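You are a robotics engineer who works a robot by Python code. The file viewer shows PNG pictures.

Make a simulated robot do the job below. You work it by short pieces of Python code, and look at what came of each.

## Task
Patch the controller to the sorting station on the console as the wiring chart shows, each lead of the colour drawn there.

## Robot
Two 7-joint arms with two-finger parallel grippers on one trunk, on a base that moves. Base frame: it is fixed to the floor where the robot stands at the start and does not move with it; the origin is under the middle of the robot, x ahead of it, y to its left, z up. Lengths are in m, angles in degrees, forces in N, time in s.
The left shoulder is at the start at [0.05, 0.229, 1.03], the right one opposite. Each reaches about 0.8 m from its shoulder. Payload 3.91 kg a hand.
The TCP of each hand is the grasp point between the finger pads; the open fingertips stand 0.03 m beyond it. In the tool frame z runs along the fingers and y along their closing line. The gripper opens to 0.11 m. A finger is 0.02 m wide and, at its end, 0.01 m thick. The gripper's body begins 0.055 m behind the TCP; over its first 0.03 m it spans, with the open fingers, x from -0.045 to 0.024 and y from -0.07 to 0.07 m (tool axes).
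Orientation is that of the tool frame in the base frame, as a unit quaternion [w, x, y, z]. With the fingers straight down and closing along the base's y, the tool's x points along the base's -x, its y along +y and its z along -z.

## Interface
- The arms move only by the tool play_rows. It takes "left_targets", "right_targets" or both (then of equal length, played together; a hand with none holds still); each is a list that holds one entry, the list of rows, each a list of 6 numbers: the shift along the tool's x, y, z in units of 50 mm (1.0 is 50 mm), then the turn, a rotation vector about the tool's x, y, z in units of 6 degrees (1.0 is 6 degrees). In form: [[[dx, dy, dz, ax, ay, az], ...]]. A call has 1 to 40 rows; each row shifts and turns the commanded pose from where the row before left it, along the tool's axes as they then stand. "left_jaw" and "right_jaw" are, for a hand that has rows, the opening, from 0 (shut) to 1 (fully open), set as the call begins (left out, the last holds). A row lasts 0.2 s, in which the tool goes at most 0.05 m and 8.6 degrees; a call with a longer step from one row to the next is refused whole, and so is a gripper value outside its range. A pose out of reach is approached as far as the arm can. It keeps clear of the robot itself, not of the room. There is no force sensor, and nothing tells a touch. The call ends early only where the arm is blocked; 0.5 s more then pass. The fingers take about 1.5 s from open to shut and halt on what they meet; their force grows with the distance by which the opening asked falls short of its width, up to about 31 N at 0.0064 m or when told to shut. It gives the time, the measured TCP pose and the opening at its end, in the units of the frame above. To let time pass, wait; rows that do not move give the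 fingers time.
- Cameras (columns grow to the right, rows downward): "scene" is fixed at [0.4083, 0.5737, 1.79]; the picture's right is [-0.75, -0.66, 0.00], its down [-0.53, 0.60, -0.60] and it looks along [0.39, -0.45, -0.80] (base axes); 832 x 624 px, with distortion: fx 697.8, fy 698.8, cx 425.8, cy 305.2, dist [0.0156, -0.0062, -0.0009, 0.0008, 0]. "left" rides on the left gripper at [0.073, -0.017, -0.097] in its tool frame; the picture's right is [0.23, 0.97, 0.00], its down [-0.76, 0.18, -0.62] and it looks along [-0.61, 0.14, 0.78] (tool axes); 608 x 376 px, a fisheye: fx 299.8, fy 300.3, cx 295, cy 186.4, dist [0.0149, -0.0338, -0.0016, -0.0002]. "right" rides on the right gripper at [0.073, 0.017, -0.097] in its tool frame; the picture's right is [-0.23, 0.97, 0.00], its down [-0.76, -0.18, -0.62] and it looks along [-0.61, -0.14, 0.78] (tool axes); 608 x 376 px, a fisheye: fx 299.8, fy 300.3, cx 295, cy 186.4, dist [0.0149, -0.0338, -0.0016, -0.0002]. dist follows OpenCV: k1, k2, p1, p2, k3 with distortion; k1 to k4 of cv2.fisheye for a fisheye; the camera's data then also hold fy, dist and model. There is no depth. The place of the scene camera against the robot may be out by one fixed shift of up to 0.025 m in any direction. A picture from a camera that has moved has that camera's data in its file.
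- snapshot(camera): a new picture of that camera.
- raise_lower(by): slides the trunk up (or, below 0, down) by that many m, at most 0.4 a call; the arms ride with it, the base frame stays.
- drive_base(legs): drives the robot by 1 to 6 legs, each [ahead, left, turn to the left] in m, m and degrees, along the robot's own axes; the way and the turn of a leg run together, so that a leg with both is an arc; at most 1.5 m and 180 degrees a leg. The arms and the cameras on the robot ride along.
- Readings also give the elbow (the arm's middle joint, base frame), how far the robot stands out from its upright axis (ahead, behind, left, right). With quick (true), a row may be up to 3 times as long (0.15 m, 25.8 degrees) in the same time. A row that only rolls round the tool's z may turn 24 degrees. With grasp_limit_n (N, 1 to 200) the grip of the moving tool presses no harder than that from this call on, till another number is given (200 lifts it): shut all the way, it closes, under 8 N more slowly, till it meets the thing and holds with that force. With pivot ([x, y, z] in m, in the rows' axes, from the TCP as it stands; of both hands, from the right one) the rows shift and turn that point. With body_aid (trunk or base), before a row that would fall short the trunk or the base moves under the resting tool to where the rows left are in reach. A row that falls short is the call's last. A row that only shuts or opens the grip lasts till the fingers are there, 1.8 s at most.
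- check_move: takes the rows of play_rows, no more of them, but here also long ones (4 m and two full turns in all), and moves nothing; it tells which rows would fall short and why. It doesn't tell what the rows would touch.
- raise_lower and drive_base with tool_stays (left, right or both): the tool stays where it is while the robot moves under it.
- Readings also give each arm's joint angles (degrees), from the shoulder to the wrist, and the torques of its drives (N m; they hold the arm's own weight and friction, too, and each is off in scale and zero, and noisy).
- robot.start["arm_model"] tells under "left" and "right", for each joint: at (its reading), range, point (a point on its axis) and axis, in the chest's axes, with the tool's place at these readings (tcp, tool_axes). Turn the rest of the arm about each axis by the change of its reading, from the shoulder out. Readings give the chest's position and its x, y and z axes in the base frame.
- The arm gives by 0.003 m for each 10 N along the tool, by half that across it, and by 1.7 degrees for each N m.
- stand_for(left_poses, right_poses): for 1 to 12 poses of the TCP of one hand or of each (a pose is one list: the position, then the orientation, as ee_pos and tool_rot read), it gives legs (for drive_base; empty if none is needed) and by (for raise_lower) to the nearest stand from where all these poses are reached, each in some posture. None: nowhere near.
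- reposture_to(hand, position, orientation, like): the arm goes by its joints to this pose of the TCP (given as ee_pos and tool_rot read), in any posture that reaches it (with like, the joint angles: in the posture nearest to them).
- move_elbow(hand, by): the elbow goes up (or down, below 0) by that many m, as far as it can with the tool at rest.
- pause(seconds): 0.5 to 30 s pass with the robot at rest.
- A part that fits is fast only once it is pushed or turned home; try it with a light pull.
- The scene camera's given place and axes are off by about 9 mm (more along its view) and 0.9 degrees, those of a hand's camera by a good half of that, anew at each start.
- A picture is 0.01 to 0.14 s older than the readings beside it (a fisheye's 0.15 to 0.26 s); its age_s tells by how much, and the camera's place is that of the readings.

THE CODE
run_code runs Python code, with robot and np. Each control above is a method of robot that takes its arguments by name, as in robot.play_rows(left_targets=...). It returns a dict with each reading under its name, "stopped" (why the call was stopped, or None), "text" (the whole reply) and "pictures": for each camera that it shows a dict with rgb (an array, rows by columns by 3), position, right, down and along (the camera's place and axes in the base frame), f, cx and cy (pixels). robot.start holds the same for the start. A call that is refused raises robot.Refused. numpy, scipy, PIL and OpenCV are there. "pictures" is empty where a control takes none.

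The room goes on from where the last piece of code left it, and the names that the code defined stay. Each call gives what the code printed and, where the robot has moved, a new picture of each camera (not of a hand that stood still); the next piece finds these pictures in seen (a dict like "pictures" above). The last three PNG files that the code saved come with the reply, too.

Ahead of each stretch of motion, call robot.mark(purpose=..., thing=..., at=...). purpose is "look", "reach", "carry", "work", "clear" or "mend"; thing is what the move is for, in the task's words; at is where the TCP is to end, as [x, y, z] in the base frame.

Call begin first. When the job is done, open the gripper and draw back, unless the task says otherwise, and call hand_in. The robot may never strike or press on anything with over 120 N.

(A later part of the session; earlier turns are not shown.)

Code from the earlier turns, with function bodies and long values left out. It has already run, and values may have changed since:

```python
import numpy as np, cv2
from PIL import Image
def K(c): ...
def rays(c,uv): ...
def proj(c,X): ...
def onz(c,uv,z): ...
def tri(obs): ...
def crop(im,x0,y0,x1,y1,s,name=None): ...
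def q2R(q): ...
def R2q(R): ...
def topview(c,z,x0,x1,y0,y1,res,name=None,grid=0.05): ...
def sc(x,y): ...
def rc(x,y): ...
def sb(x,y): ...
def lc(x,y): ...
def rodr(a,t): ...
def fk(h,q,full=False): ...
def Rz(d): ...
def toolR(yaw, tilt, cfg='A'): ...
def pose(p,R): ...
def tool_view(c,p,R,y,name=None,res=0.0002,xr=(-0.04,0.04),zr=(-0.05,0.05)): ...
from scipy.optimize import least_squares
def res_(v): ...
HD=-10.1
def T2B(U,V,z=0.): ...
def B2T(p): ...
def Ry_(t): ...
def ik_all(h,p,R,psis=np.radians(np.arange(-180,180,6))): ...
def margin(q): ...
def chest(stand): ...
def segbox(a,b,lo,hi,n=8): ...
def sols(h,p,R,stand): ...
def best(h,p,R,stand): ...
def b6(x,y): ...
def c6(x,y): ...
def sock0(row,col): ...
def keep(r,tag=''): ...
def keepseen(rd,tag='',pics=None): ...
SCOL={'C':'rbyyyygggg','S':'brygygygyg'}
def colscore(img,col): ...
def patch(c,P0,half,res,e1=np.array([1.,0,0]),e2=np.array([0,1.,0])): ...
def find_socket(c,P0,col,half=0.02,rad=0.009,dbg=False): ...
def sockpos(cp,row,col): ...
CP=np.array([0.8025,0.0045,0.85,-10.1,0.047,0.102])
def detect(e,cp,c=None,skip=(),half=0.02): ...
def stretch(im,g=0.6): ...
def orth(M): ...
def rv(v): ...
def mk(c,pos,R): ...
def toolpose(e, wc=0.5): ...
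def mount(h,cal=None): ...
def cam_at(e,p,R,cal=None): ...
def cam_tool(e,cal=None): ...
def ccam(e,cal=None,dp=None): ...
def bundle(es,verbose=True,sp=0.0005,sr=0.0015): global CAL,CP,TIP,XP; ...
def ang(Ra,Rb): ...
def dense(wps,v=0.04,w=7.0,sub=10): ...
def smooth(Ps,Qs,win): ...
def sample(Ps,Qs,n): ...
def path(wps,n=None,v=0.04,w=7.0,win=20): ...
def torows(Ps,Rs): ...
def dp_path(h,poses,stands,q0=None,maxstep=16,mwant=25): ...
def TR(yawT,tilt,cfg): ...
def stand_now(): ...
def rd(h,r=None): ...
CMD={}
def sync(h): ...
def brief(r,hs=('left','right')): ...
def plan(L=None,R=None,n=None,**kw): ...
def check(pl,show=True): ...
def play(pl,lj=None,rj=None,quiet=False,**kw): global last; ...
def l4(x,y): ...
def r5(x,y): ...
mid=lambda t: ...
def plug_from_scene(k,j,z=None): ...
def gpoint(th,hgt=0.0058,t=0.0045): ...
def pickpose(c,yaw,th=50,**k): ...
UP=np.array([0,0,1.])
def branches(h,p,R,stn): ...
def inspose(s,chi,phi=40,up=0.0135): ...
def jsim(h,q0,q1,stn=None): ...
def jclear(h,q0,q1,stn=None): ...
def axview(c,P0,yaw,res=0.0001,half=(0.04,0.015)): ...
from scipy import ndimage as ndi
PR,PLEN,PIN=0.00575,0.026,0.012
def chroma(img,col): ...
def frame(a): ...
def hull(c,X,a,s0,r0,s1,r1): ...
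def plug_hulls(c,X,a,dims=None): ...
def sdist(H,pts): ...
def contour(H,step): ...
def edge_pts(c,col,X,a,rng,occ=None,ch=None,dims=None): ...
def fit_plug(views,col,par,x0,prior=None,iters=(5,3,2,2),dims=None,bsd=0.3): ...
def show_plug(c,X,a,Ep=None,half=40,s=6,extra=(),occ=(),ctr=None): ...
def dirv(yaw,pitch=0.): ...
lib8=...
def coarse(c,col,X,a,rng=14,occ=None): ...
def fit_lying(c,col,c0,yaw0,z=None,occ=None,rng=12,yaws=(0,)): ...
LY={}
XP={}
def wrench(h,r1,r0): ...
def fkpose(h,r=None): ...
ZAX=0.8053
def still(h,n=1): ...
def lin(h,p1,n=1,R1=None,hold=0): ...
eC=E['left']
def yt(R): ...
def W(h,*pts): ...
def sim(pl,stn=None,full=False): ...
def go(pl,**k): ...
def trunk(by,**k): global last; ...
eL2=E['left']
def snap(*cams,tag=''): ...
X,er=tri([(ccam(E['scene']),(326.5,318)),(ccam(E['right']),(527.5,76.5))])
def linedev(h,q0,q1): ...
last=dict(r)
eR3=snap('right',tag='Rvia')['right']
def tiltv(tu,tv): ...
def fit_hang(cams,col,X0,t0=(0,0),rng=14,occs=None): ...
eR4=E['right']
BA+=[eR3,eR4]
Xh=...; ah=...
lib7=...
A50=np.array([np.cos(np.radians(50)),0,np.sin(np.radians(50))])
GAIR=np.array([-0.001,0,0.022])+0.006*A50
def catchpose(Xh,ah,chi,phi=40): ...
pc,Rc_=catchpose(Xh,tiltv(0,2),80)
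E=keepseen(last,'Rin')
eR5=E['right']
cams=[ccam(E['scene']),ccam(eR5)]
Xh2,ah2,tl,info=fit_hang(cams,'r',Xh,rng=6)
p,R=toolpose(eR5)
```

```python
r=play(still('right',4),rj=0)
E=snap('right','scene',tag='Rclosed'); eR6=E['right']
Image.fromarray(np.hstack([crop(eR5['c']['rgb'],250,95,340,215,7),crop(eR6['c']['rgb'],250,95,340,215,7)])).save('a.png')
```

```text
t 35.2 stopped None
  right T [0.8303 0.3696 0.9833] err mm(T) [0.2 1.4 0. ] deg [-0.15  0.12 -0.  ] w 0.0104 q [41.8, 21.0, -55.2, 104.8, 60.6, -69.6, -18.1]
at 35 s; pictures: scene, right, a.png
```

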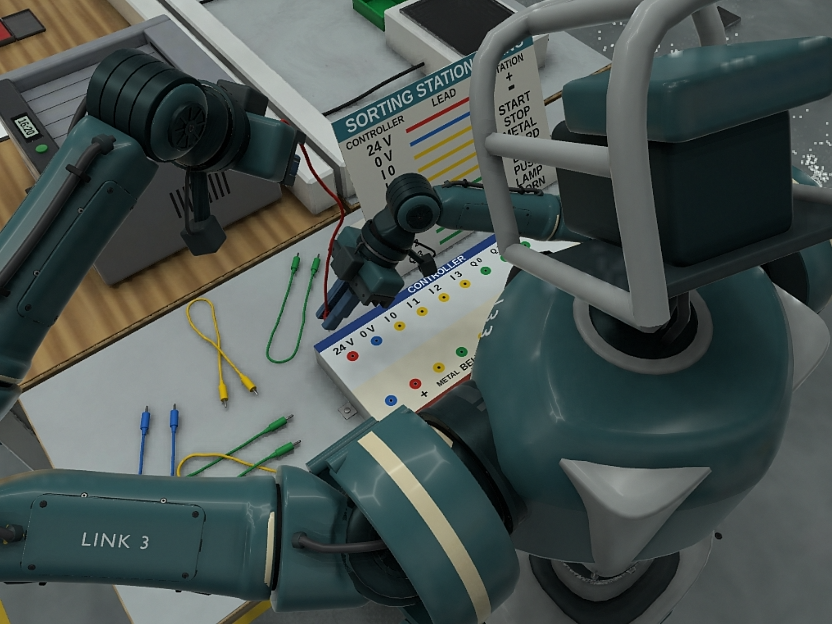

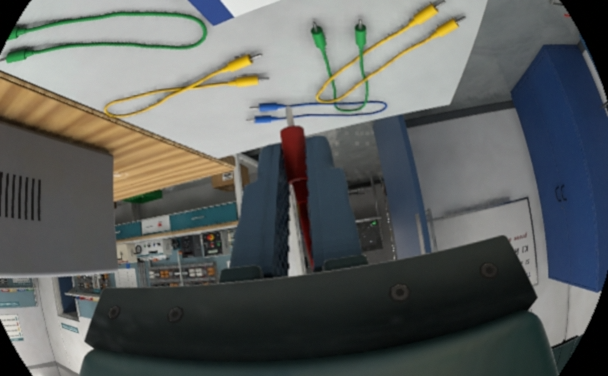

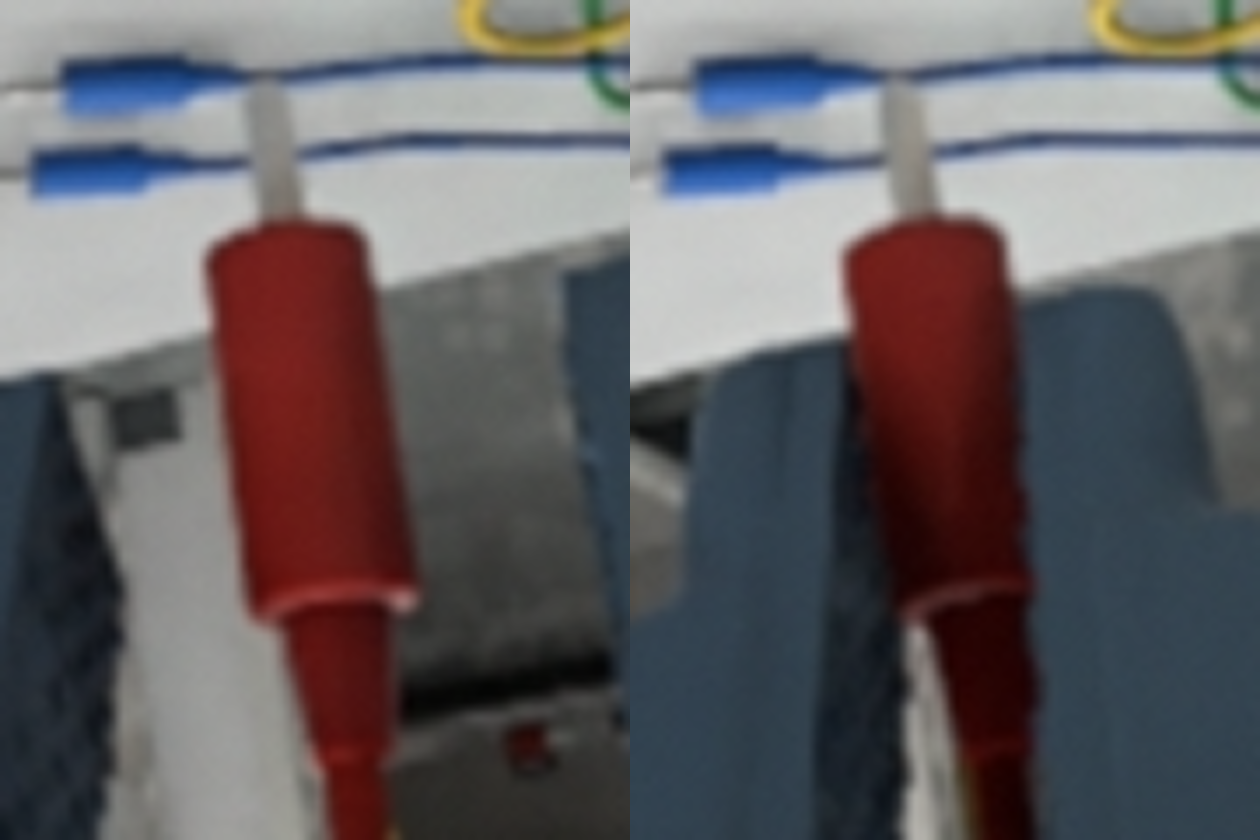

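```python
lib9=r'''
def finger_occ(c,p,R,w,which=(1,-1)):
    out=[]
    for sy in which:
        y0=sy*(w/2+0.0003)
        for (za,zb,th) in((-0.045,0.003,0.016),(0.003,0.030,0.010)):
            B=np.array([[x,y,z] for x in(-0.0104,0.0094) for y in(y0,y0+sy*th) for z in np.linspace(za,zb,3)])@R.T+p
            uv=proj(c,B); out.append(uv[cv2.convexHull(uv.astype(np.float32),returnPoints=False)[:,0]])
    return out
def tpose(e):
    p,R=toolpose(e); dp=e.get('dp',np.zeros(6)); return p+dp[:3],rv(dp[3:])@R
def held_par(x):
    """x: along the axis (mm), across it in the pad plane (mm), axis angle (deg), y (mm), lean in y (deg); about the nominal grasp point"""
    th=np.radians(x[2]); a=np.array([np.cos(th),np.tan(np.radians(x[4])),np.sin(th)]); a/=np.linalg.norm(a)
    return GAIR+A50*x[0]/1000+N50*x[1]/1000+np.array([0,x[3]/1000,0]),a
def held_x(G,a): 
    d=(G-GAIR)*1000; return np.array([d@A50,d@N50,np.degrees(np.arctan2(a[2],a[0])),d[1],np.degrees(np.arcsin(a[1]))])
def own_occ(e,c=None,p=np.zeros(3),R=np.eye(3)):
    return finger_occ(c or cam_tool(e),p,R,e['w'],(1,) if e['cam']=='right' else (-1,))
def fit_held(e,col,x0,sd,others=()):
    """e: picture of the holding hand; others: (cam, occluders) in the base frame"""
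    p,R=tpose(e); c=ccam(e); x0=np.array(x0,float)
    def par(x):
        G,a=held_par(x); return p+R@G,R@a
    x,info=fit_plug([(c,own_occ(e,c,p,R))]+list(others),col,par,x0,prior=lambda x:(x-x0)/np.array(sd)/2,iters=(4,3,2,2),bsd=0.4)
    info['cams']=[c]+[o[0] for o in others]; info['X'],info['a']=par(x); return x,info
def ring(P0,rad,n=64):
    t=np.linspace(0,2*np.pi,n,endpoint=False); return P0+rad*np.c_[np.cos(t),np.sin(t),0*t]
def fit_ring(c,P0,col,occ=(),rad=0.009,rngs=(5,3,2),ch=None):
    ch=chroma(c['rgb'],col) if ch is None else ch; P0=np.array(P0,float); b=0
    H,Wd=ch.shape; u=proj(c,P0)[0]
    if not(0<u[0]<Wd and -5<u[1]<H): return None
    for rng in rngs:
        p,n,_=contour(proj(c,ring(P0,rad)),0.7); n0=len(p); ok=(p[:,0]>3)&(p[:,0]<Wd-4)&(p[:,1]>3)&(p[:,1]<H-4)
        for Ho in occ: ok&=sdist(Ho,p)>2
        p,n=p[ok],n[ok]
        if len(p)<0.5*n0: return None
        ts=np.arange(-rng,rng+0.01,0.25); Q=p[:,None]+n[:,None]*ts[None,:,None]
        pr=ndi.map_coordinates(ch,[Q[...,1],Q[...,0]],order=3,mode='nearest'); g=-ndi.gaussian_filter1d(pr,2,axis=1,order=1)*4
        j=g[:,1:-1].argmax(1)+1; i=np.arange(len(p)); g0,g1,g2=g[i,j-1],g[i,j],g[i,j+1]
        off=ts[j]+0.25*np.clip((g0-g2)/(2*(g0-2*g1+g2)-1e-9),-1,1); gd=(g1>8)&(j>1)&(j<len(ts)-2)
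        if gd.sum()<0.5*n0: return None
        Ep=(p+n*off[:,None])[gd]
        f=lambda z:np.r_[sdist(proj(c,ring(P0+np.array([z[0],z[1],0])/1000,rad)),Ep)-z[2],z[2]]
        s=least_squares(f,[0,0,0],loss='cauchy',f_scale=0.3,max_nfev=15); P0=P0+np.array([s.x[0],s.x[1],0])/1000
    inl=(np.abs(s.fun[:-1])<0.5).sum()/n0
    if inl<0.55 or abs(s.x[2])>1.0: return None
    return proj(c,P0)[0],P0,inl,s.x[2]
DONE=set()
def locate(e,occ=(),maxd=0.45,sp=0.0006,sr=0.002,verbose=True):
    """correct the picture's pose by the empty sockets that it shows"""
    e['dp']=np.zeros(6); c=ccam(e); obs={}; chs={k:chroma(c['rgb'],k) for k in'rbyg'}
    for row in'CS':
        for col in range(10):
            P0=sockpos(CP,row,col); d=P0-c['position']; D=np.linalg.norm(d)
            if (row,col) in DONE or D>maxd or -d[2]/D<0.25 or d@c['along']/D<0.4: continue
            f=fit_ring(c,P0,SCOL[row][col],occ,ch=chs[SCOL[row][col]],rngs=(4,3,2) if D<0.25 else (3,2,2))
            if f is not None: obs[(row,col)]=f[0]
    e['socks']=obs
    if obs:
        ks=list(obs); SP=np.array([sockpos(CP,*k) for k in ks]); uv=np.array([obs[k] for k in ks])
        f=lambda z:np.r_[(proj(ccam(e,None,z),SP)-uv).ravel()/0.15,z[:3]/sp,z[3:]/sr]
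        s=least_squares(f,np.zeros(6),x_scale=0.001,loss='soft_l1',f_scale=2.); e['dp']=s.x
        if verbose: print('  locate',e['cam'],[a+str(b) for a,b in ks],'rms %.2f'%(0.15*np.sqrt((s.fun[:-6]**2).mean())),'dp',(B2T(s.x[:3])*1000).round(1),np.degrees(s.x[3:]).round(2))
    elif verbose: print('  locate',e['cam'],'no sockets')
    return obs
def plugpose(h,sock,chi,up):
    """TCP pose that puts the held plug upright with its pin's tip `up` above the socket"""
    G,a=held_par(HELD[h]); R=TR(chi,90-HELD[h][2],'dn')
    w=np.cross(R@a,-UP); R=rv(w)@R
    return sock+UP*(up+PIN+PLEN/2)-R@G,R
'''
open('lib9.py','w').write(lib9); N50=np.array([A50[2],0,-A50[0]]); exec(lib9)
HELD={}
p,R=tpose(eR6); x0=held_x(R.T@(Xh-p),R.T@tiltv(0,2)); print('prior',x0); x0[3]=0;x0[4]=0
x,info=fit_held(eR6,'r',x0,[2,0.5,1.5,0.5,1]); print('right',x,info['sd'],info['rms'],info['b']); HELD['right']=x
ims=[show_plug(info['cams'][0],info['X'],info['a'],info['E'][0],64,5,occ=own_occ(eR6))]
p,R=tpose(eC); Xr=XP[('red',1)].copy(); Xr[2]=ZAX; x0=held_x(R.T@(Xr-p),R.T@dirv(LY[('red',1)][1])); print('prior',x0); x0[3]=0;x0[4]=0
for e in(eC,eL2):
    x,info=fit_held(e,'r',x0,[2,0.5,1.,0.5,1]); print('left',x,info['sd'],info['rms'],info['b'])
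HELD['left']=x
ims+=[show_plug(info['cams'][0],info['X'],info['a'],info['E'][0],64,5,occ=own_occ(e))]
Image.fromarray(np.hstack(ims)).save('a.png')
pR=plugpose('right',sockpos(CP,'C',0),80,0.010)
pl=plan(L=W('left',((0.78,0.53,1.15),130,-40,0.8),((0.745,0.51,0.97),135,-40,0.7)),R=[(pR[0]+0.03*UP,pR[1],0.5),(pR[0],pR[1],0.3)],win=30)
robot.mark(purpose='carry',thing='red lead, plug for 24 V',at=[float(v) for v in plugpose('right',sockpos(CP,'C',0),80,-PIN)[0]])
r=go(pl)
```

```text
prior [ 0.0803  1.3038 50.2145 -0.2786  0.297 ]
right [-0.9611  1.0527 51.6193 -0.2282 -0.4936] [0.6101 1.4418 5.2729 0.2079 0.9274] [0.33] [-0.4282]
prior [-1.0624 -6.99   50.474  -0.1979 -0.2624]
left [-1.9685 -7.2034 51.0099  0.1291 -0.3747] [0.5654 1.2925 2.8577 0.2422 0.5583] [0.16] [-0.2031]
left [-1.4268 -7.1736 64.9737  0.1717  1.871 ] [0.5191 1.2298 3.2872 0.2543 0.6595] [0.24] [-0.1035]
left rows 16 min margin 1 clr 139 chart 0.357 end q [  2.  68. -31. 140.  46. -51.  14.] psi [84. 78.]
right rows 16 min margin 38 clr 61 chart 0.131 end q [ 35.  24. -57. 101.  58. -65. -25.] psi [48. 48.]
t 38.7 stopped None
  left T [0.7466 0.5113 0.9699] err mm(T) [ 1.6  1.3 -0.1] deg [ 0.14 -0.02 -0.01] w 0.0107 q [72.8, 77.3, -107.7, 139.4, 35.3, -36.4, 38.2]
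  right T [0.8213 0.3438 0.9073] err mm(T) [-1.2 -0.6 -0.1] deg [0.19 0.01 0.09] w 0.0104 q [35.6, 24.3, -58.1, 100.6, 58.5, -63.7, -24.4]
at 39 s; pictures: scene, right, left, a.png
```

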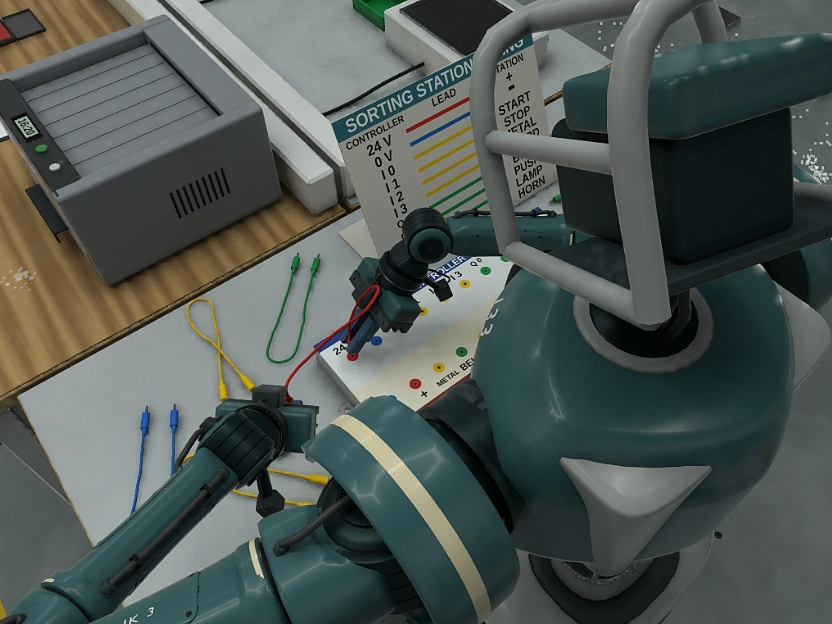

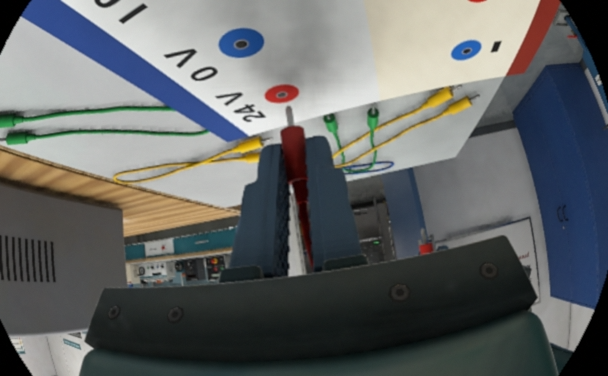

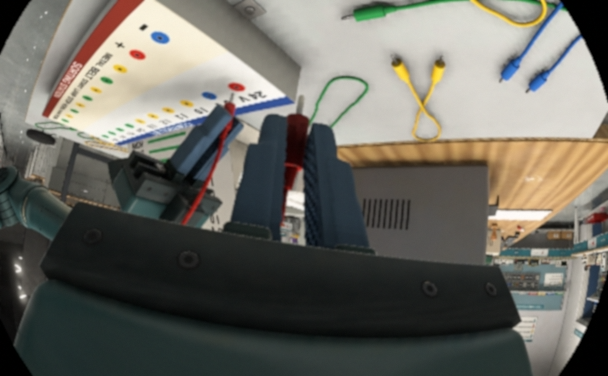

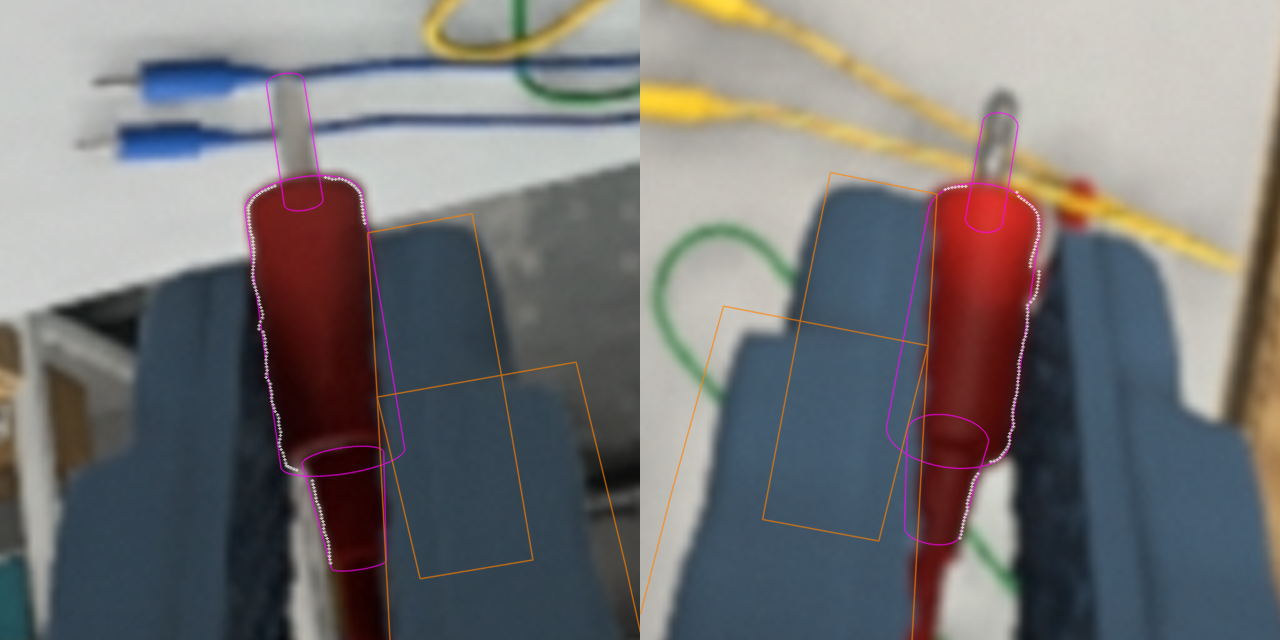

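```python
lib7=lib7.replace("if prior is not None: r.append(2*np.asarray(prior(z[:len(x)])))","if prior is not None: r.append(np.tile(2*np.asarray(prior(z[:len(x)]))/10,100))").replace("r.append(z[len(x):]/bsd*2)","r.append(np.tile((z[len(x):]+0.2)/bsd*2/5,25))")
open('lib7.py','w').write(lib7); exec(lib7); exec(lib8)
lib9=lib9.replace("(x-x0)/np.array(sd)/2","(x-x0)/np.array(sd)"); open('lib9.py','w').write(lib9); exec(lib9)
def near_occ(c,p,R,w):
    y=(R.T@(c['position']-p))[1]; return finger_occ(c,p,R,w,(1,) if y>0 else (-1,))
def hand_occ(e):
    """what the hand's own fingers and plug hide in its picture"""
    ct=cam_tool(e); o=finger_occ(ct,np.zeros(3),np.eye(3),e['w'])
    if e['w']<0.014 and e['cam'] in HELD: o+=list(plug_hulls(ct,*held_par(HELD[e['cam']])))
    return o+[np.array([[-50,215],[80,200],[500,262],[700,280],[700,500],[-50,500]],float) if e['cam']=='left' else np.array([[-50,300],[95,286],[505,235],[700,240],[700,500],[-50,500]],float)]
E=keepseen(last,'C0hover'); eR,eL,eS=E['right'],E['left'],E['scene']
locate(eR,hand_occ(eR)); p,R=tpose(eR)
locate(eL,hand_occ(eL)+finger_occ(ccam(eL),p,R,eR['w']))
cl=ccam(eL); cs=ccam(eS)
x0=np.array([-0.6,1.2,50.5,-0.2,0])
for oth in([],[(cl,near_occ(cl,p,R,eR['w'])+hand_occ(eL))]):
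    x,info=fit_held(eR,'r',x0,[2,1.5,2.5,0.5,1],oth); tip=info['X']+info['a']*(PLEN/2+PIN)
    print(x,info['sd'],info['rms'],info['b'],info['n'],'tip-sock',(B2T(tip-sockpos(CP,'C',0))*1000).round(1),'lean',np.degrees(B2T(info['a'])[:2]).round(1))
s0=sockpos(CP,'C',0)
def rings(c,s0): return [proj(c,ring(s0,0.009)),proj(c,ring(s0,0.002))]
ims=[show_plug(info['cams'][0],info['X'],info['a'],info['E'][0],60,5,extra=rings(info['cams'][0],s0),ctr=tip-info['a']*0.01),show_plug(cl,info['X'],info['a'],info['E'][1],30,10,extra=rings(cl,s0),ctr=tip-info['a']*0.01,occ=oth[0][1][:2]),show_plug(cs,info['X'],info['a'],None,20,15,extra=rings(cs,s0),ctr=tip)]
Image.fromarray(np.hstack(ims)).save('a.png')
crop(eS['c']['rgb'],250,240,450,430,5,'b.png')
```

```text
locate right ['C0', 'C1', 'S0'] rms 0.10 dp [-1.4 -0.6 -0.7] [ 0.09  0.03 -0.01]
  locate left ['C0', 'C1', 'C2', 'C3', 'S0', 'S1', 'S2', 'S3', 'S4'] rms 0.07 dp [-1.9  1.6  1. ] [-0.06 -0.09 -0.2 ]
[-0.6771  0.4674 51.1138 -0.242  -0.0532] [0.5396 1.2852 2.306  0.1815 0.5706] [0.28] [-0.4261] [138] tip-sock [-2.6 -0.9  9.2] lean [-0.6 -0.2]
[-0.2886 -0.6687 50.0449 -0.3854  0.0755] [0.2227 0.3599 1.2501 0.1057 0.5089] [0.3, 0.37] [-0.3345 -0.1574] [138, 58] tip-sock [-2.4 -0.3  8.8] lean [-0.9 -1.2]
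at 39 s; pictures: a.png, b.png
```

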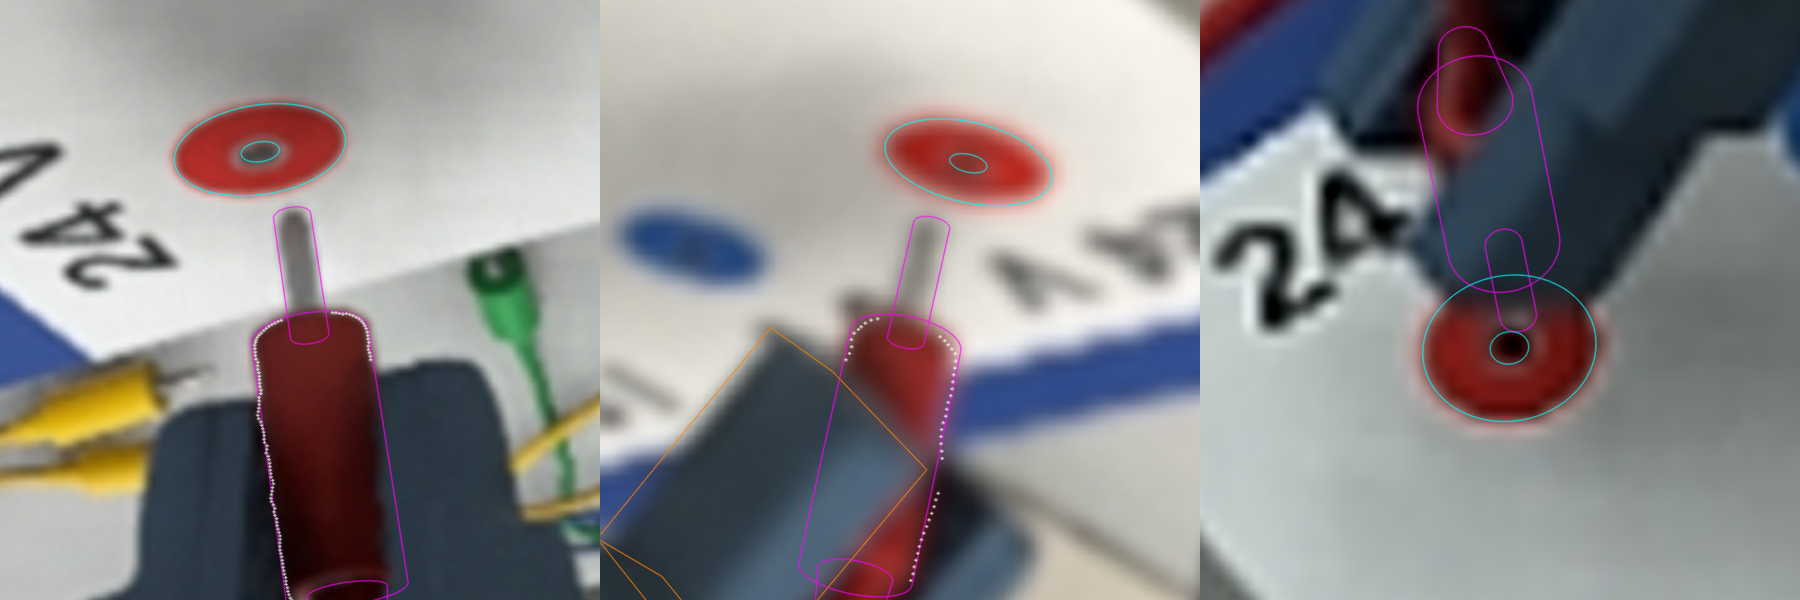

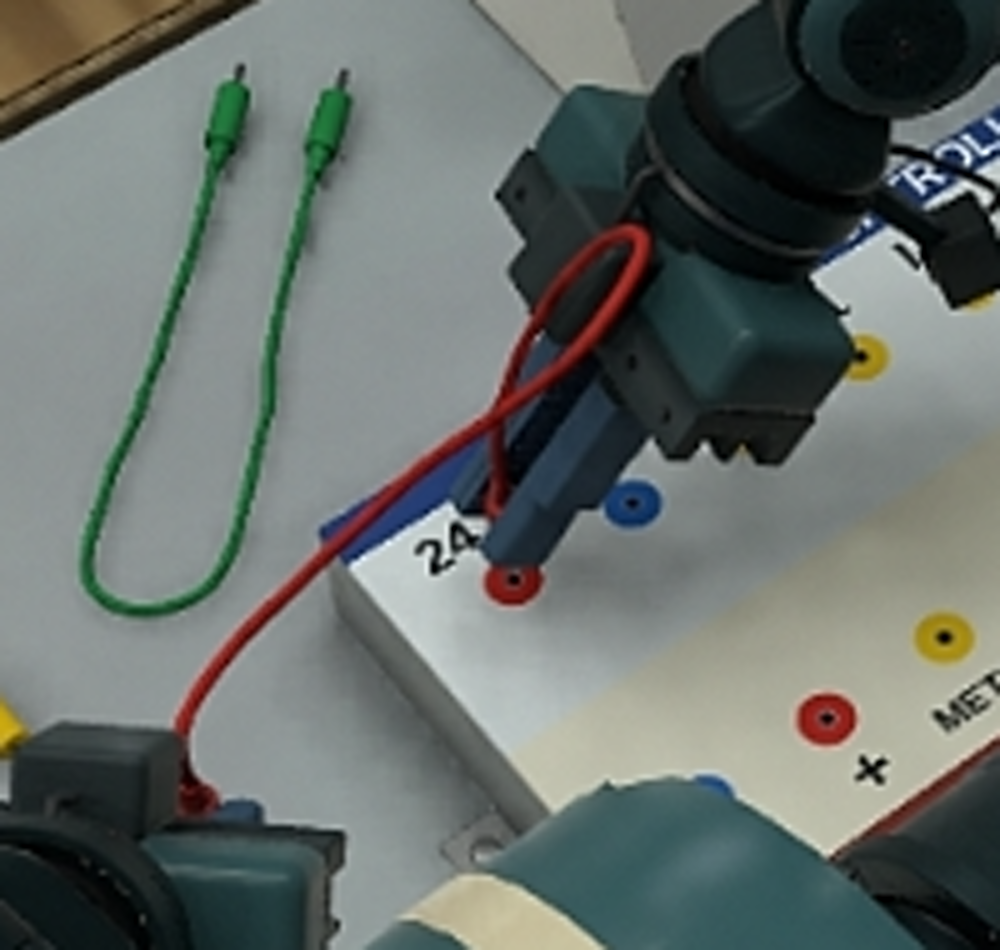

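```python
HELD['right']=x
def correct(h,tip,a,target,gain_r=1.0):
    """new commanded pose that takes the measured tip to target and sets the plug upright"""
    p,R=CMD[h]; dR=rv(gain_r*np.cross(a,-UP)); G,at=held_par(HELD[h]); tt=G+at*(PLEN/2+PIN)
    R1=dR@R; return p+(target-tip)+R@tt-R1@tt,R1
def measure(h,sock,col,other=True,show=True,sd=(1.0,0.8,1.5,0.4,0.8),E=None,name='a.png'):
    o='left' if h=='right' else 'right'
    E=E or snap(*([h,o] if other else [h]),tag='ins'); e=E[h]
    p,R=toolpose(e); c=ccam(e,None,np.zeros(6))
    locate(e,hand_occ(e)); p,R=tpose(e); oth=[]
    if other:
        eo=E[o]; G,a=held_par(HELD[h]); co=ccam(eo,None,np.zeros(6))
        locate(eo,hand_occ(eo)+finger_occ(co,p,R,e['w'])+list(plug_hulls(co,p+R@G,R@a))); co=ccam(eo)
        oth=[(co,near_occ(co,p,R,e['w'])+hand_occ(eo))]
    x,info=fit_held(e,col,HELD[h],sd,oth); tip=info['X']+info['a']*(PLEN/2+PIN)
    print('  held',x.round(1),'sd',info['sd'].round(1),info['rms'],info['n'],'| tip-sock',(B2T(tip-sock)*1000).round(1),'lean',np.degrees(B2T(info['a'])[:2]).round(1))
    if show:
        ctr=tip-info['a']*0.012; ims=[]
        for i,c in enumerate(info['cams']):
            half=int(np.clip(0.023*300/np.linalg.norm(c['position']-tip),15,60)); s_=int(round(240/half))
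            ims.append(cv2.resize(show_plug(c,info['X'],info['a'],info['E'][i],half,s_,extra=rings(c,sock),ctr=ctr),(480,480)))
        Image.fromarray(np.hstack(ims)).save(name)
    return x,tip,info['a'],E
p1,R1=correct('right',tip,info['a'],s0+0.0025*UP,0.7)
r=play(lin('right',p1,2,R1))
x,tip,a,E=measure('right',s0,'r')
```

```text
t 39.5 stopped None
  right T [0.8251 0.3428 0.9013] err mm(T) [ 0.7 -1.2  0.4] deg [0.12 0.17 0.19] w 0.0104 q [35.0, 24.4, -58.0, 99.4, 58.8, -62.0, -26.1]
  locate right ['C0', 'C1', 'S0'] rms 0.06 dp [-2.8  0.3  0.3] [0.03 0.15 0.02]
  locate left ['C0', 'C1', 'C2', 'C3', 'S0', 'S1', 'S2', 'S3', 'S4'] rms 0.08 dp [-1.6  0.7 -0.1] [-0.03 -0.11  0.01]
  held [-0.3 -0.9 49.4 -0.5  0.1] sd [0.2 0.3 1.1 0.1 0.5] [0.33, 0.57] [135, 61] | tip-sock [0.5 0.5 3.7] lean [-0.7 -1.2]
at 40 s; pictures: scene, right, a.png
```

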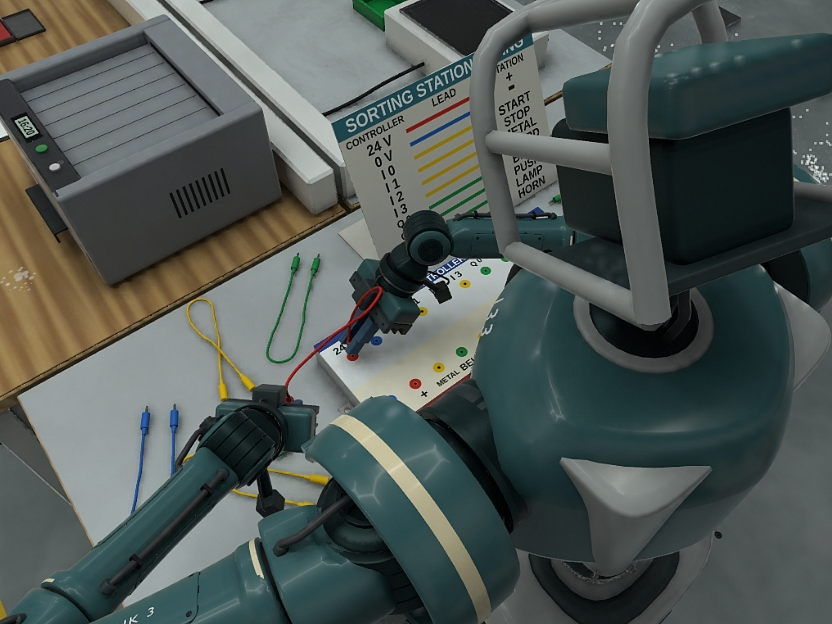

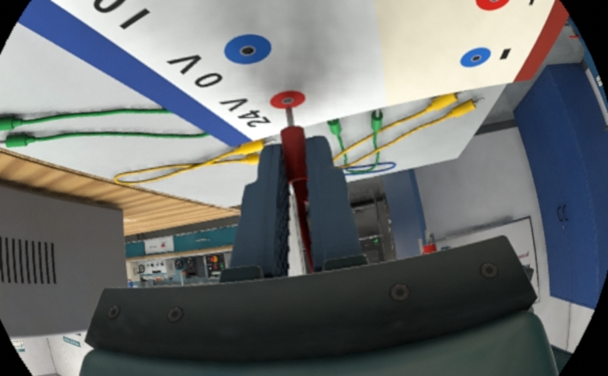

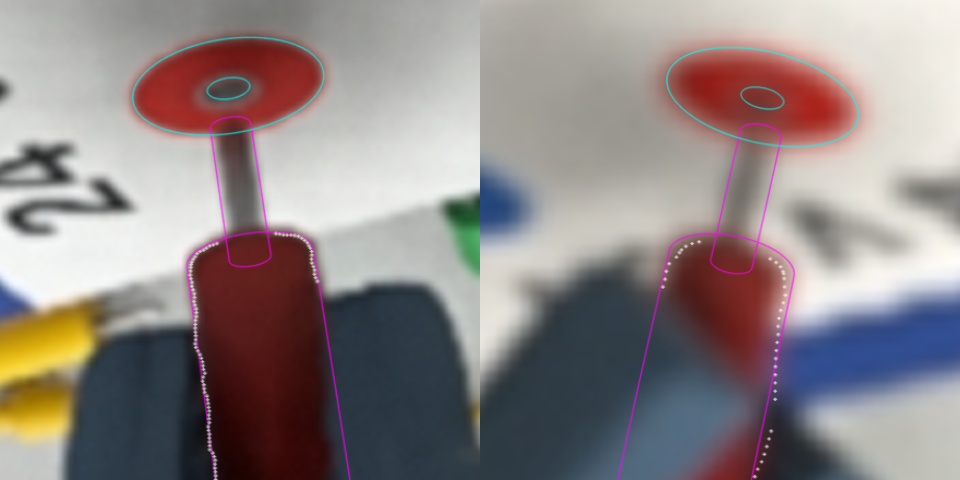

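```python
HELD['right']=x
robot.mark(purpose='work',thing='red plug into 24 V',at=[float(v) for v in CMD['right'][0]-0.017*UP])
p1,R1=correct('right',tip,a,s0+0.002*UP,0.5); rfree=last
p0_,R0_=CMD['right']; P_=np.array([p0_,p1,p1-0.003*UP,p1-0.006*UP,p1-0.008*UP]); 
r=play({'right':(P_,np.array([R0_,R1,R1,R1,R1]))})
print(wrench('right',last,rfree),(B2T(fkpose('right')[0]-CMD['right'][0])*1000).round(1),(B2T(fkpose('right',rfree)[0]-p0_)*1000).round(1))
x_,tip,a,E=measure('right',s0,'r')
```

```text
t 40.6 stopped None
  right T [0.823  0.3435 0.8938] err mm(T) [-0.6  0.5  2.8] deg [0.04 0.08 0.38] w 0.01 q [34.1, 24.5, -58.1, 98.8, 58.6, -60.4, -27.3]
(array([-1.7, -2.6,  6.3]), array([-1.51,  0.18, -1.58, -1.57, -0.39, -0.24, -0.03])) [0.7 0.9 2.1] [ 0.7 -0.1 -1.1]
  locate right ['C0', 'C1', 'S0', 'S1'] rms 0.06 dp [-1.3 -0.8 -0.7] [ 0.12  0.04 -0.  ]
  locate left ['C0', 'C1', 'C2', 'C3', 'S0', 'S1', 'S2', 'S3', 'S4'] rms 0.15 dp [-1.5  0.7 -0.2] [-0.05 -0.12  0.04]
  held [-0.4 -0.7 49.5 -0.3  0.6] sd [0.2 0.4 1.1 0.1 0.5] [0.35, 0.38] [136, 57] | tip-sock [ 0.1  0.1 -3.8] lean [-0.6 -0.3]
at 41 s; pictures: scene, right, a.png
```

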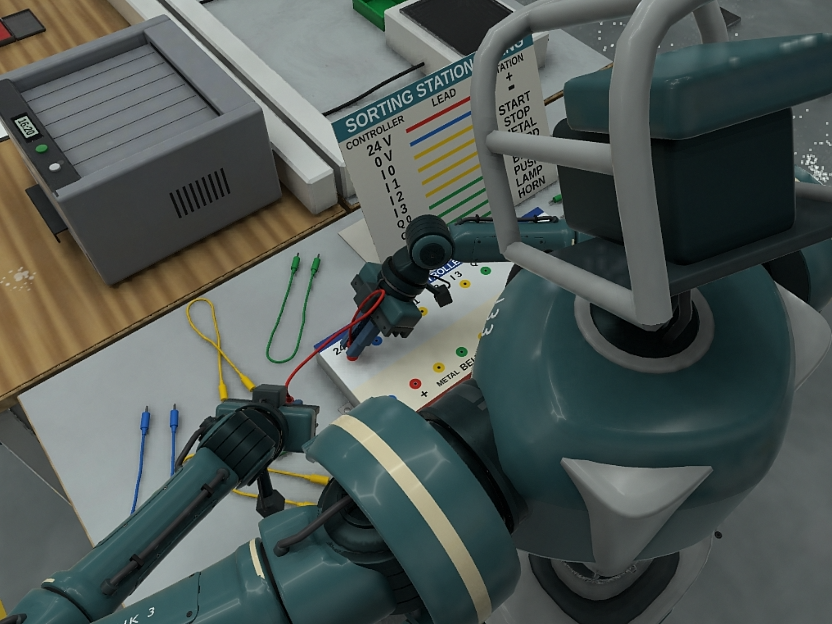

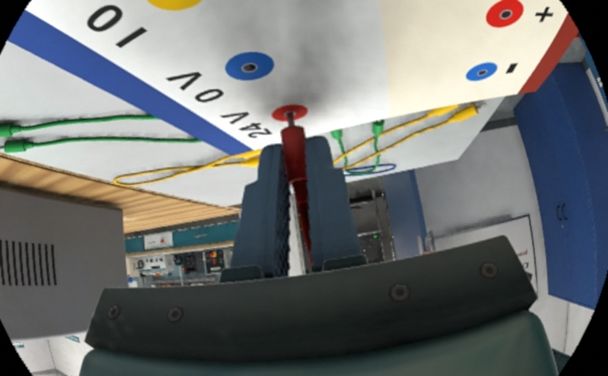

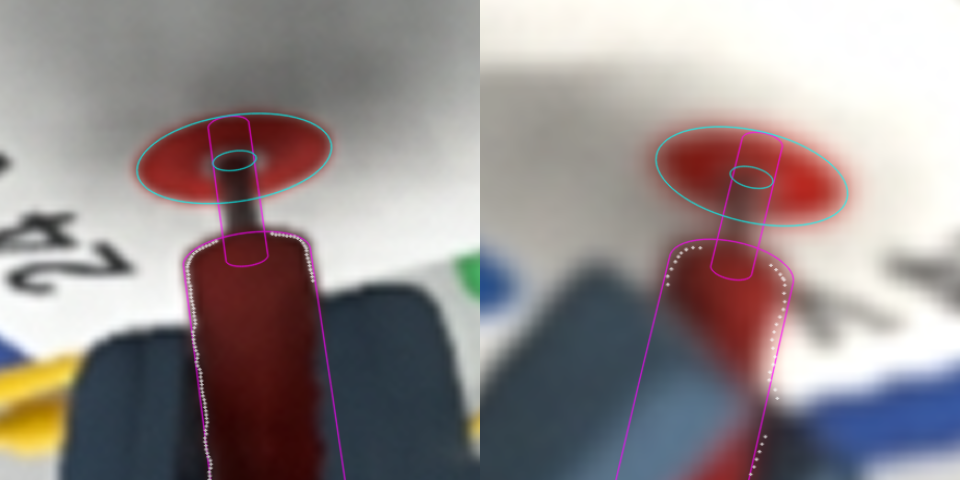

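```python
r=play(lin('right',CMD['right'][0]-0.012*UP,4))
print(wrench('right',last,rfree),(B2T(fkpose('right')[0]-CMD['right'][0])*1000).round(1))
x_,tip,a,E=measure('right',s0,'r')
```

```text
t 41.8 stopped None
  right T [0.8229 0.3433 0.8847] err mm(T) [-0.6  0.4  5.7] deg [ 0.37 -0.04  0.26] w 0.01 q [33.4, 24.3, -58.4, 97.5, 58.6, -59.0, -28.5]
(array([-2.1, -4. , 12.9]), array([-3.22,  0.58, -3.47, -3.8 , -0.69, -0.88, -0.06])) [-0.4  0.1  5.1]
  locate right ['C1', 'S0', 'S1'] rms 0.06 dp [-0.2 -1.2 -1.1] [ 0.1   0.04 -0.03]
  locate left ['C1', 'C2', 'C3', 'S0', 'S1', 'S2', 'S3', 'S4'] rms 0.15 dp [-1.3  0.4 -0.8] [-0.11 -0.05 -0.  ]
  held [ 1.8 -0.5 50.  -0.3  0.2] sd [0.3 0.5 1.3 0.2 0.6] [0.63, 0.73] [109, 49] | tip-sock [  0.2   0.2 -15.5] lean [-0.   0.3]
at 42 s; pictures: scene, right, a.png
```

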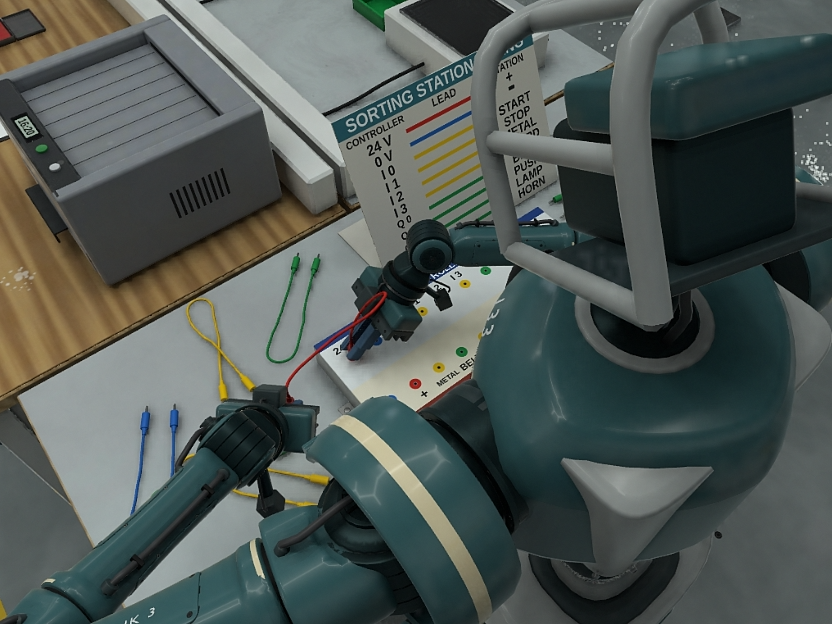

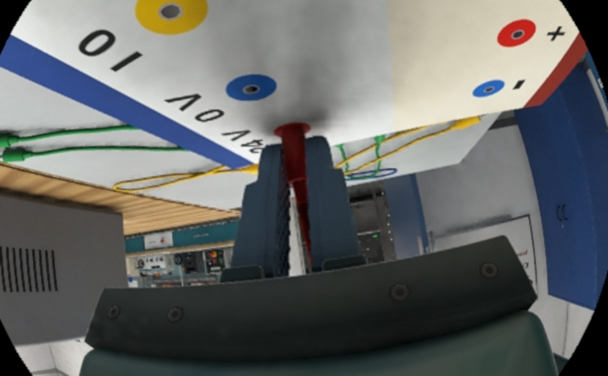

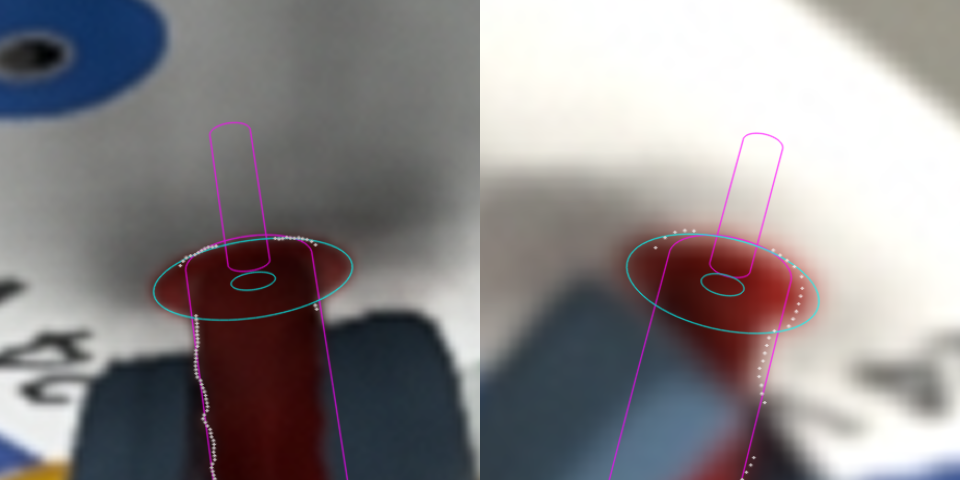

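```python
DONE.add(('C',0))
def depth(h,sock,e=None):
    e=e or snap(h,tag='depth')[h]; locate(e,hand_occ(e),verbose=False,sp=0.001); p,R=tpose(e); G,a=held_par(HELD[h]); face=p+R@(G+a*PLEN/2)
    return (B2T(face-sock)*1000).round(1),e
print('now',depth('right',s0,E['right'])[0]); e_a=E['right']
pseat=CMD['right'][0]+0.0055*UP
r=play(lin('right',CMD['right'][0]-0.003*UP,1),quiet=True); d,e_b=depth('right',s0)
print('press',d,wrench('right',last,rfree)[0],(B2T(fkpose('right')[0]-CMD['right'][0])*1000).round(1))
r=play(lin('right',pseat+0.001*UP,2),quiet=True); d,e_c=depth('right',s0)
print('pull',d,wrench('right',last,rfree)[0],(B2T(fkpose('right')[0]-CMD['right'][0])*1000).round(1))
Image.fromarray(np.hstack([crop(stretch(e['c']['rgb']),260,110,330,200,7) for e in(e_a,e_b,e_c)])).save('a.png')
```

```text
now [0.5 0.4 0.2]
press [0.5 0.2 0.2] [-3.7 -3.7 17.1] [-0.5  0.2  9.1]
pull [ 0.5  0.4 -0.2] [-1.1  1.8 -0.8] [1.4 0.2 0.5]
at 43 s; pictures: scene, a.png
```

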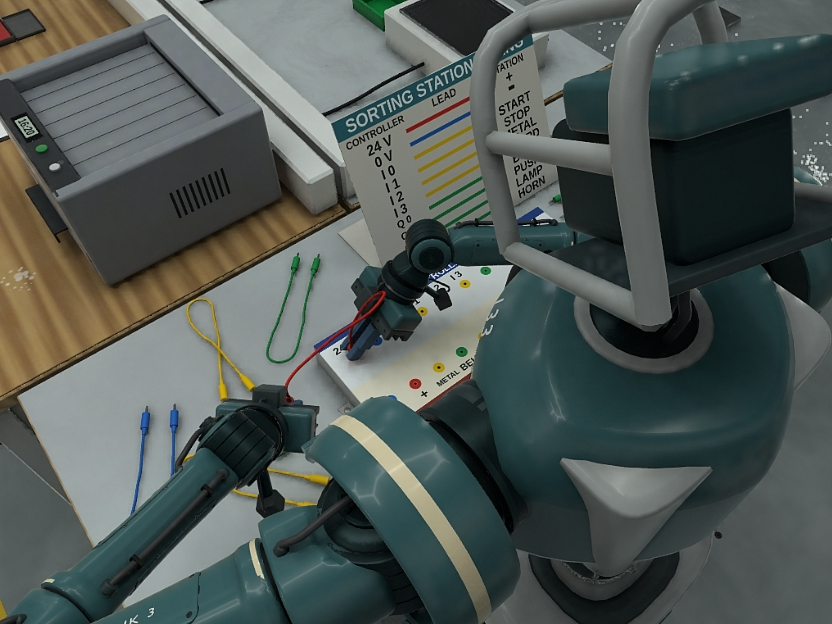

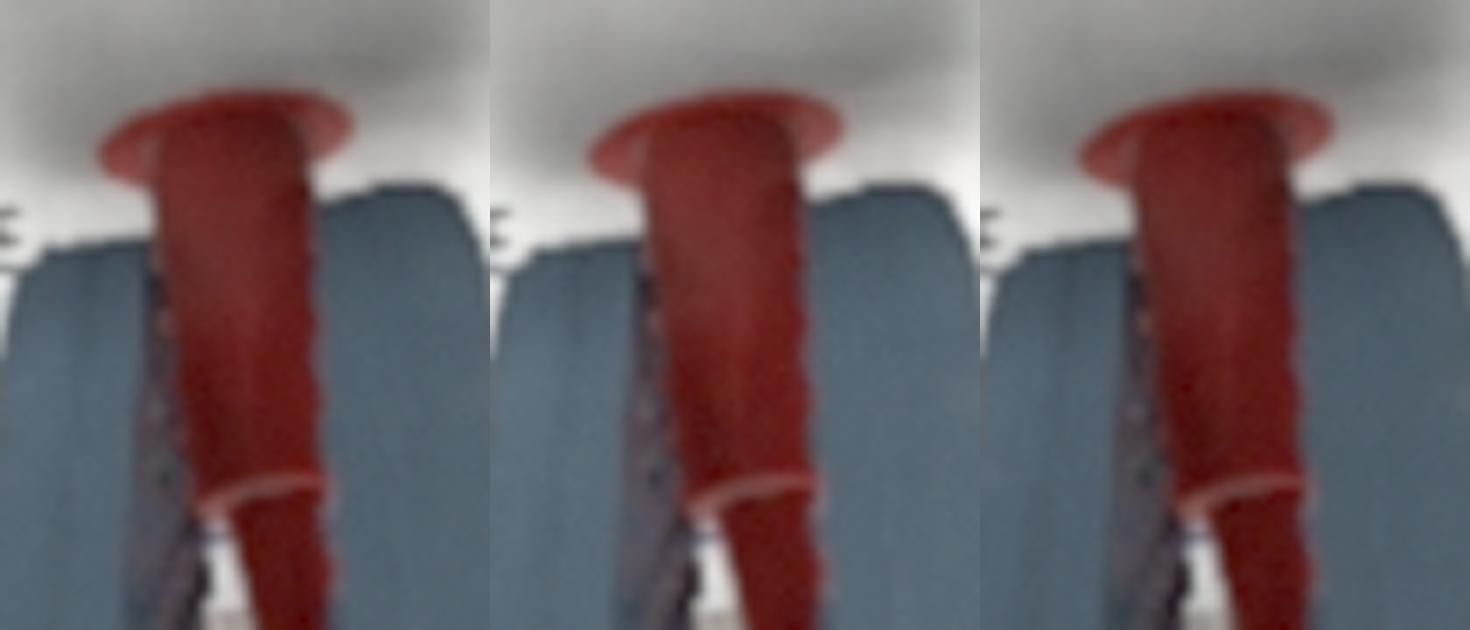

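```python
r=play(lin('right',pseat+0.0025*UP,1),quiet=True); d,e_c=depth('right',s0)
print('pull',d,wrench('right',last,rfree)[0],(B2T(fkpose('right')[0]-CMD['right'][0])*1000).round(1))
# plan the left hand's plugging pose meanwhile
s1=sockpos(CP,'S',1); HELD['left']=np.array([-1.9,-7.1,50.6,0.1,-0.3])
for chi in(-30,-45,-60,-75): print(chi,branches('left',*plugpose('left',s1,chi,0.005),stand_now()))
```

```text
pull [0.6 0.4 0. ] [-2.7  0.2 -2.5] [ 0.8  0.7 -0.8]
-30 [  97   -8 -146  128 -164   70  -40] m0 psi132 | [ 20  27 -75 128  -4 -81  51] m15 psi36
-45 none | [  9  28 -60 129   7 -71  23] m14 psi29
-60 [  28   38  -73  127 -156   60 -159] m7 psi54 | [ -3  20 -40 127  22 -73 -12] m16 psi18
-75 [  -1   17  -34  123 -144   79  148] m20 psi18 | [ -4  13 -30 123  34 -82 -36] m20 psi12
at 43 s; pictures: scene
```

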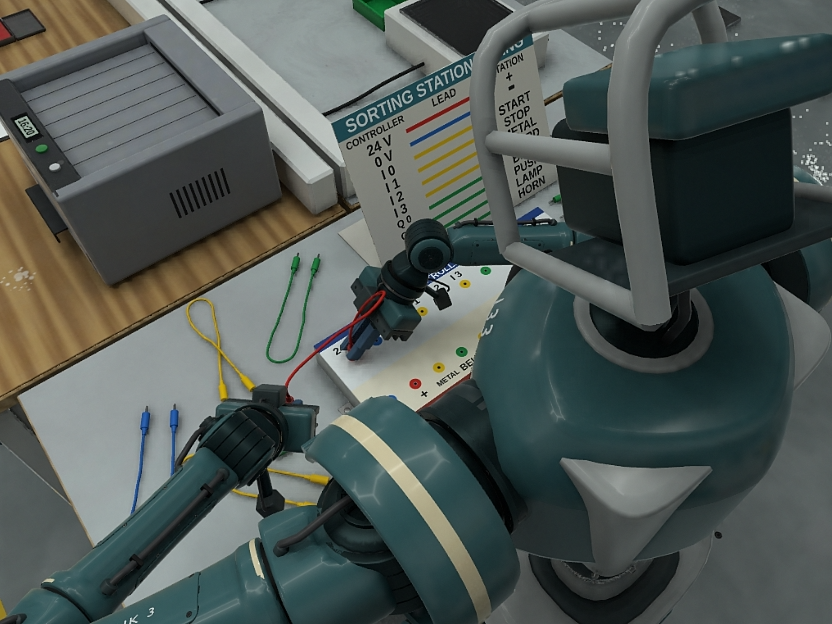

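```python
robot.mark(purpose='clear',thing='red plug in 24 V',at=[float(v) for v in T2B(0.77,0.18,0.95)])
r=play(lin('right',pseat,1,hold=1),rj=0.27,quiet=True)
pL=plugpose('left',s1,-60,0.006)
p,R=CMD['right']
pl=plan(R=[(p-0.035*R[:,2],R,0.6)]+W('right',((0.77,0.18,0.95),250,-40))[-1:],L=[(CMD['left'][0],CMD['left'][1],0.01),(pL[0]+0.035*UP+T2B(0,0.03),pL[1],0.6),(pL[0],pL[1],0.3)],win=15)
robot.mark(purpose='carry',thing='red lead, plug for +',at=[float(v) for v in plugpose('left',s1,-60,-PIN)[0]])
r=go(pl)
if r: x,tip,a,E=measure('left',s1,'r',sd=(1.0,0.6,1.5,0.4,0.8))
```

```text
left rows 12 min margin 4 clr 86 chart 0.223 end q [  78.   30. -126.  128.   11.  -46.   74.] psi [102. 102.]
right rows 12 min margin 18 clr 62 chart 0.119 end q [  5.  41. -20. 125.  63. -73. -31.] psi [48. 48.]
clock: 46.7
left_ee_pos: [0.7652, 0.2165, 0.9222]
left_tool_rot: [0.281, 0.539, 0.77, -0.193]
left_width: 0.0108
left_joint angles: [63.7, 41.7, -106.9, 131.7, 21.2, -50.0, 50.6]
left_joint torques: [5.95, 0.6, 3.05, 1.87, -0.25, 0.16, -0.06]
left_elbow: [0.7887, 0.6129, 1.1388]
right_ee_pos: [0.803, 0.0831, 0.9285]
right_tool_rot: [0.263, -0.497, 0.81, 0.167]
right_width: 0.03
right_joint angles: [26.5, 47.7, -50.1, 121.0, 62.3, -62.4, -19.3]
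right_joint torques: [9.88, 5.2, 9.12, 4.09, 0.03, 1.14, 0.1]
right_elbow: [0.5339, -0.2233, 1.0595]
left joints allow a turn about the tool's z of: [280.0, -200.0]
right joints allow a turn about the tool's z of: [230.0, -160.0]
trunk travel left (down, up): [-0.47, 0.033]
robot x, y, heading: [0.4556, 0.2438, -10.3]
stands out: [0.422, 0.295, 0.487, 0.518]
chest position: [0.4564, 0.2467, 1.2494]
chest axes: [[0.9846, -0.175, -0.0007], [0.175, 0.9846, -0.0009], [0.0008, 0.0007, 1.0]]
stopped in row 11 (right hand): the arm was blocked; the commanded pose is now the measured one
t 46.7 stopped stopped in row 11 (right hand): the arm was blocked; the commanded pose is now the measured one
  left T [0.7154 0.3473 0.9222] err mm(T) [ 2.4 15.6 19.9] deg [-0.39 -0.26  0.23] w 0.0108 q [63.7, 41.7, -106.9, 131.7, 21.2, -50.0, 50.6]
  right T [0.776  0.2226 0.9285] err mm(T) [  6.   42.6 -21.5] deg [-3.35  1.66  3.35] w 0.03 q [26.5, 47.7, -50.1, 121.0, 62.3, -62.4, -19.3]
  locate left ['C1', 'C2', 'S0', 'S1', 'S2', 'S3', 'S4', 'S5', 'S6'] rms 0.10 dp [-2.   0.8 -0.3] [-0.03 -0.1   0.14]
  locate right ['C1', 'C2', 'C3', 'C4', 'S0', 'S1', 'S2', 'S3'] rms 0.06 dp [-0.6 -0.5 -0.2] [-0.01 -0.11  0.11]
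  held [-2.  -7.  48.7  0.1 -1. ] sd [0.2 0.3 1.1 0.2 0.4] [0.31, 0.47] [118, 111] | tip-sock [ 0.1 16.6 26.6] lean [-1.2  1. ]
at 47 s; pictures: scene, right, left, a.png
```

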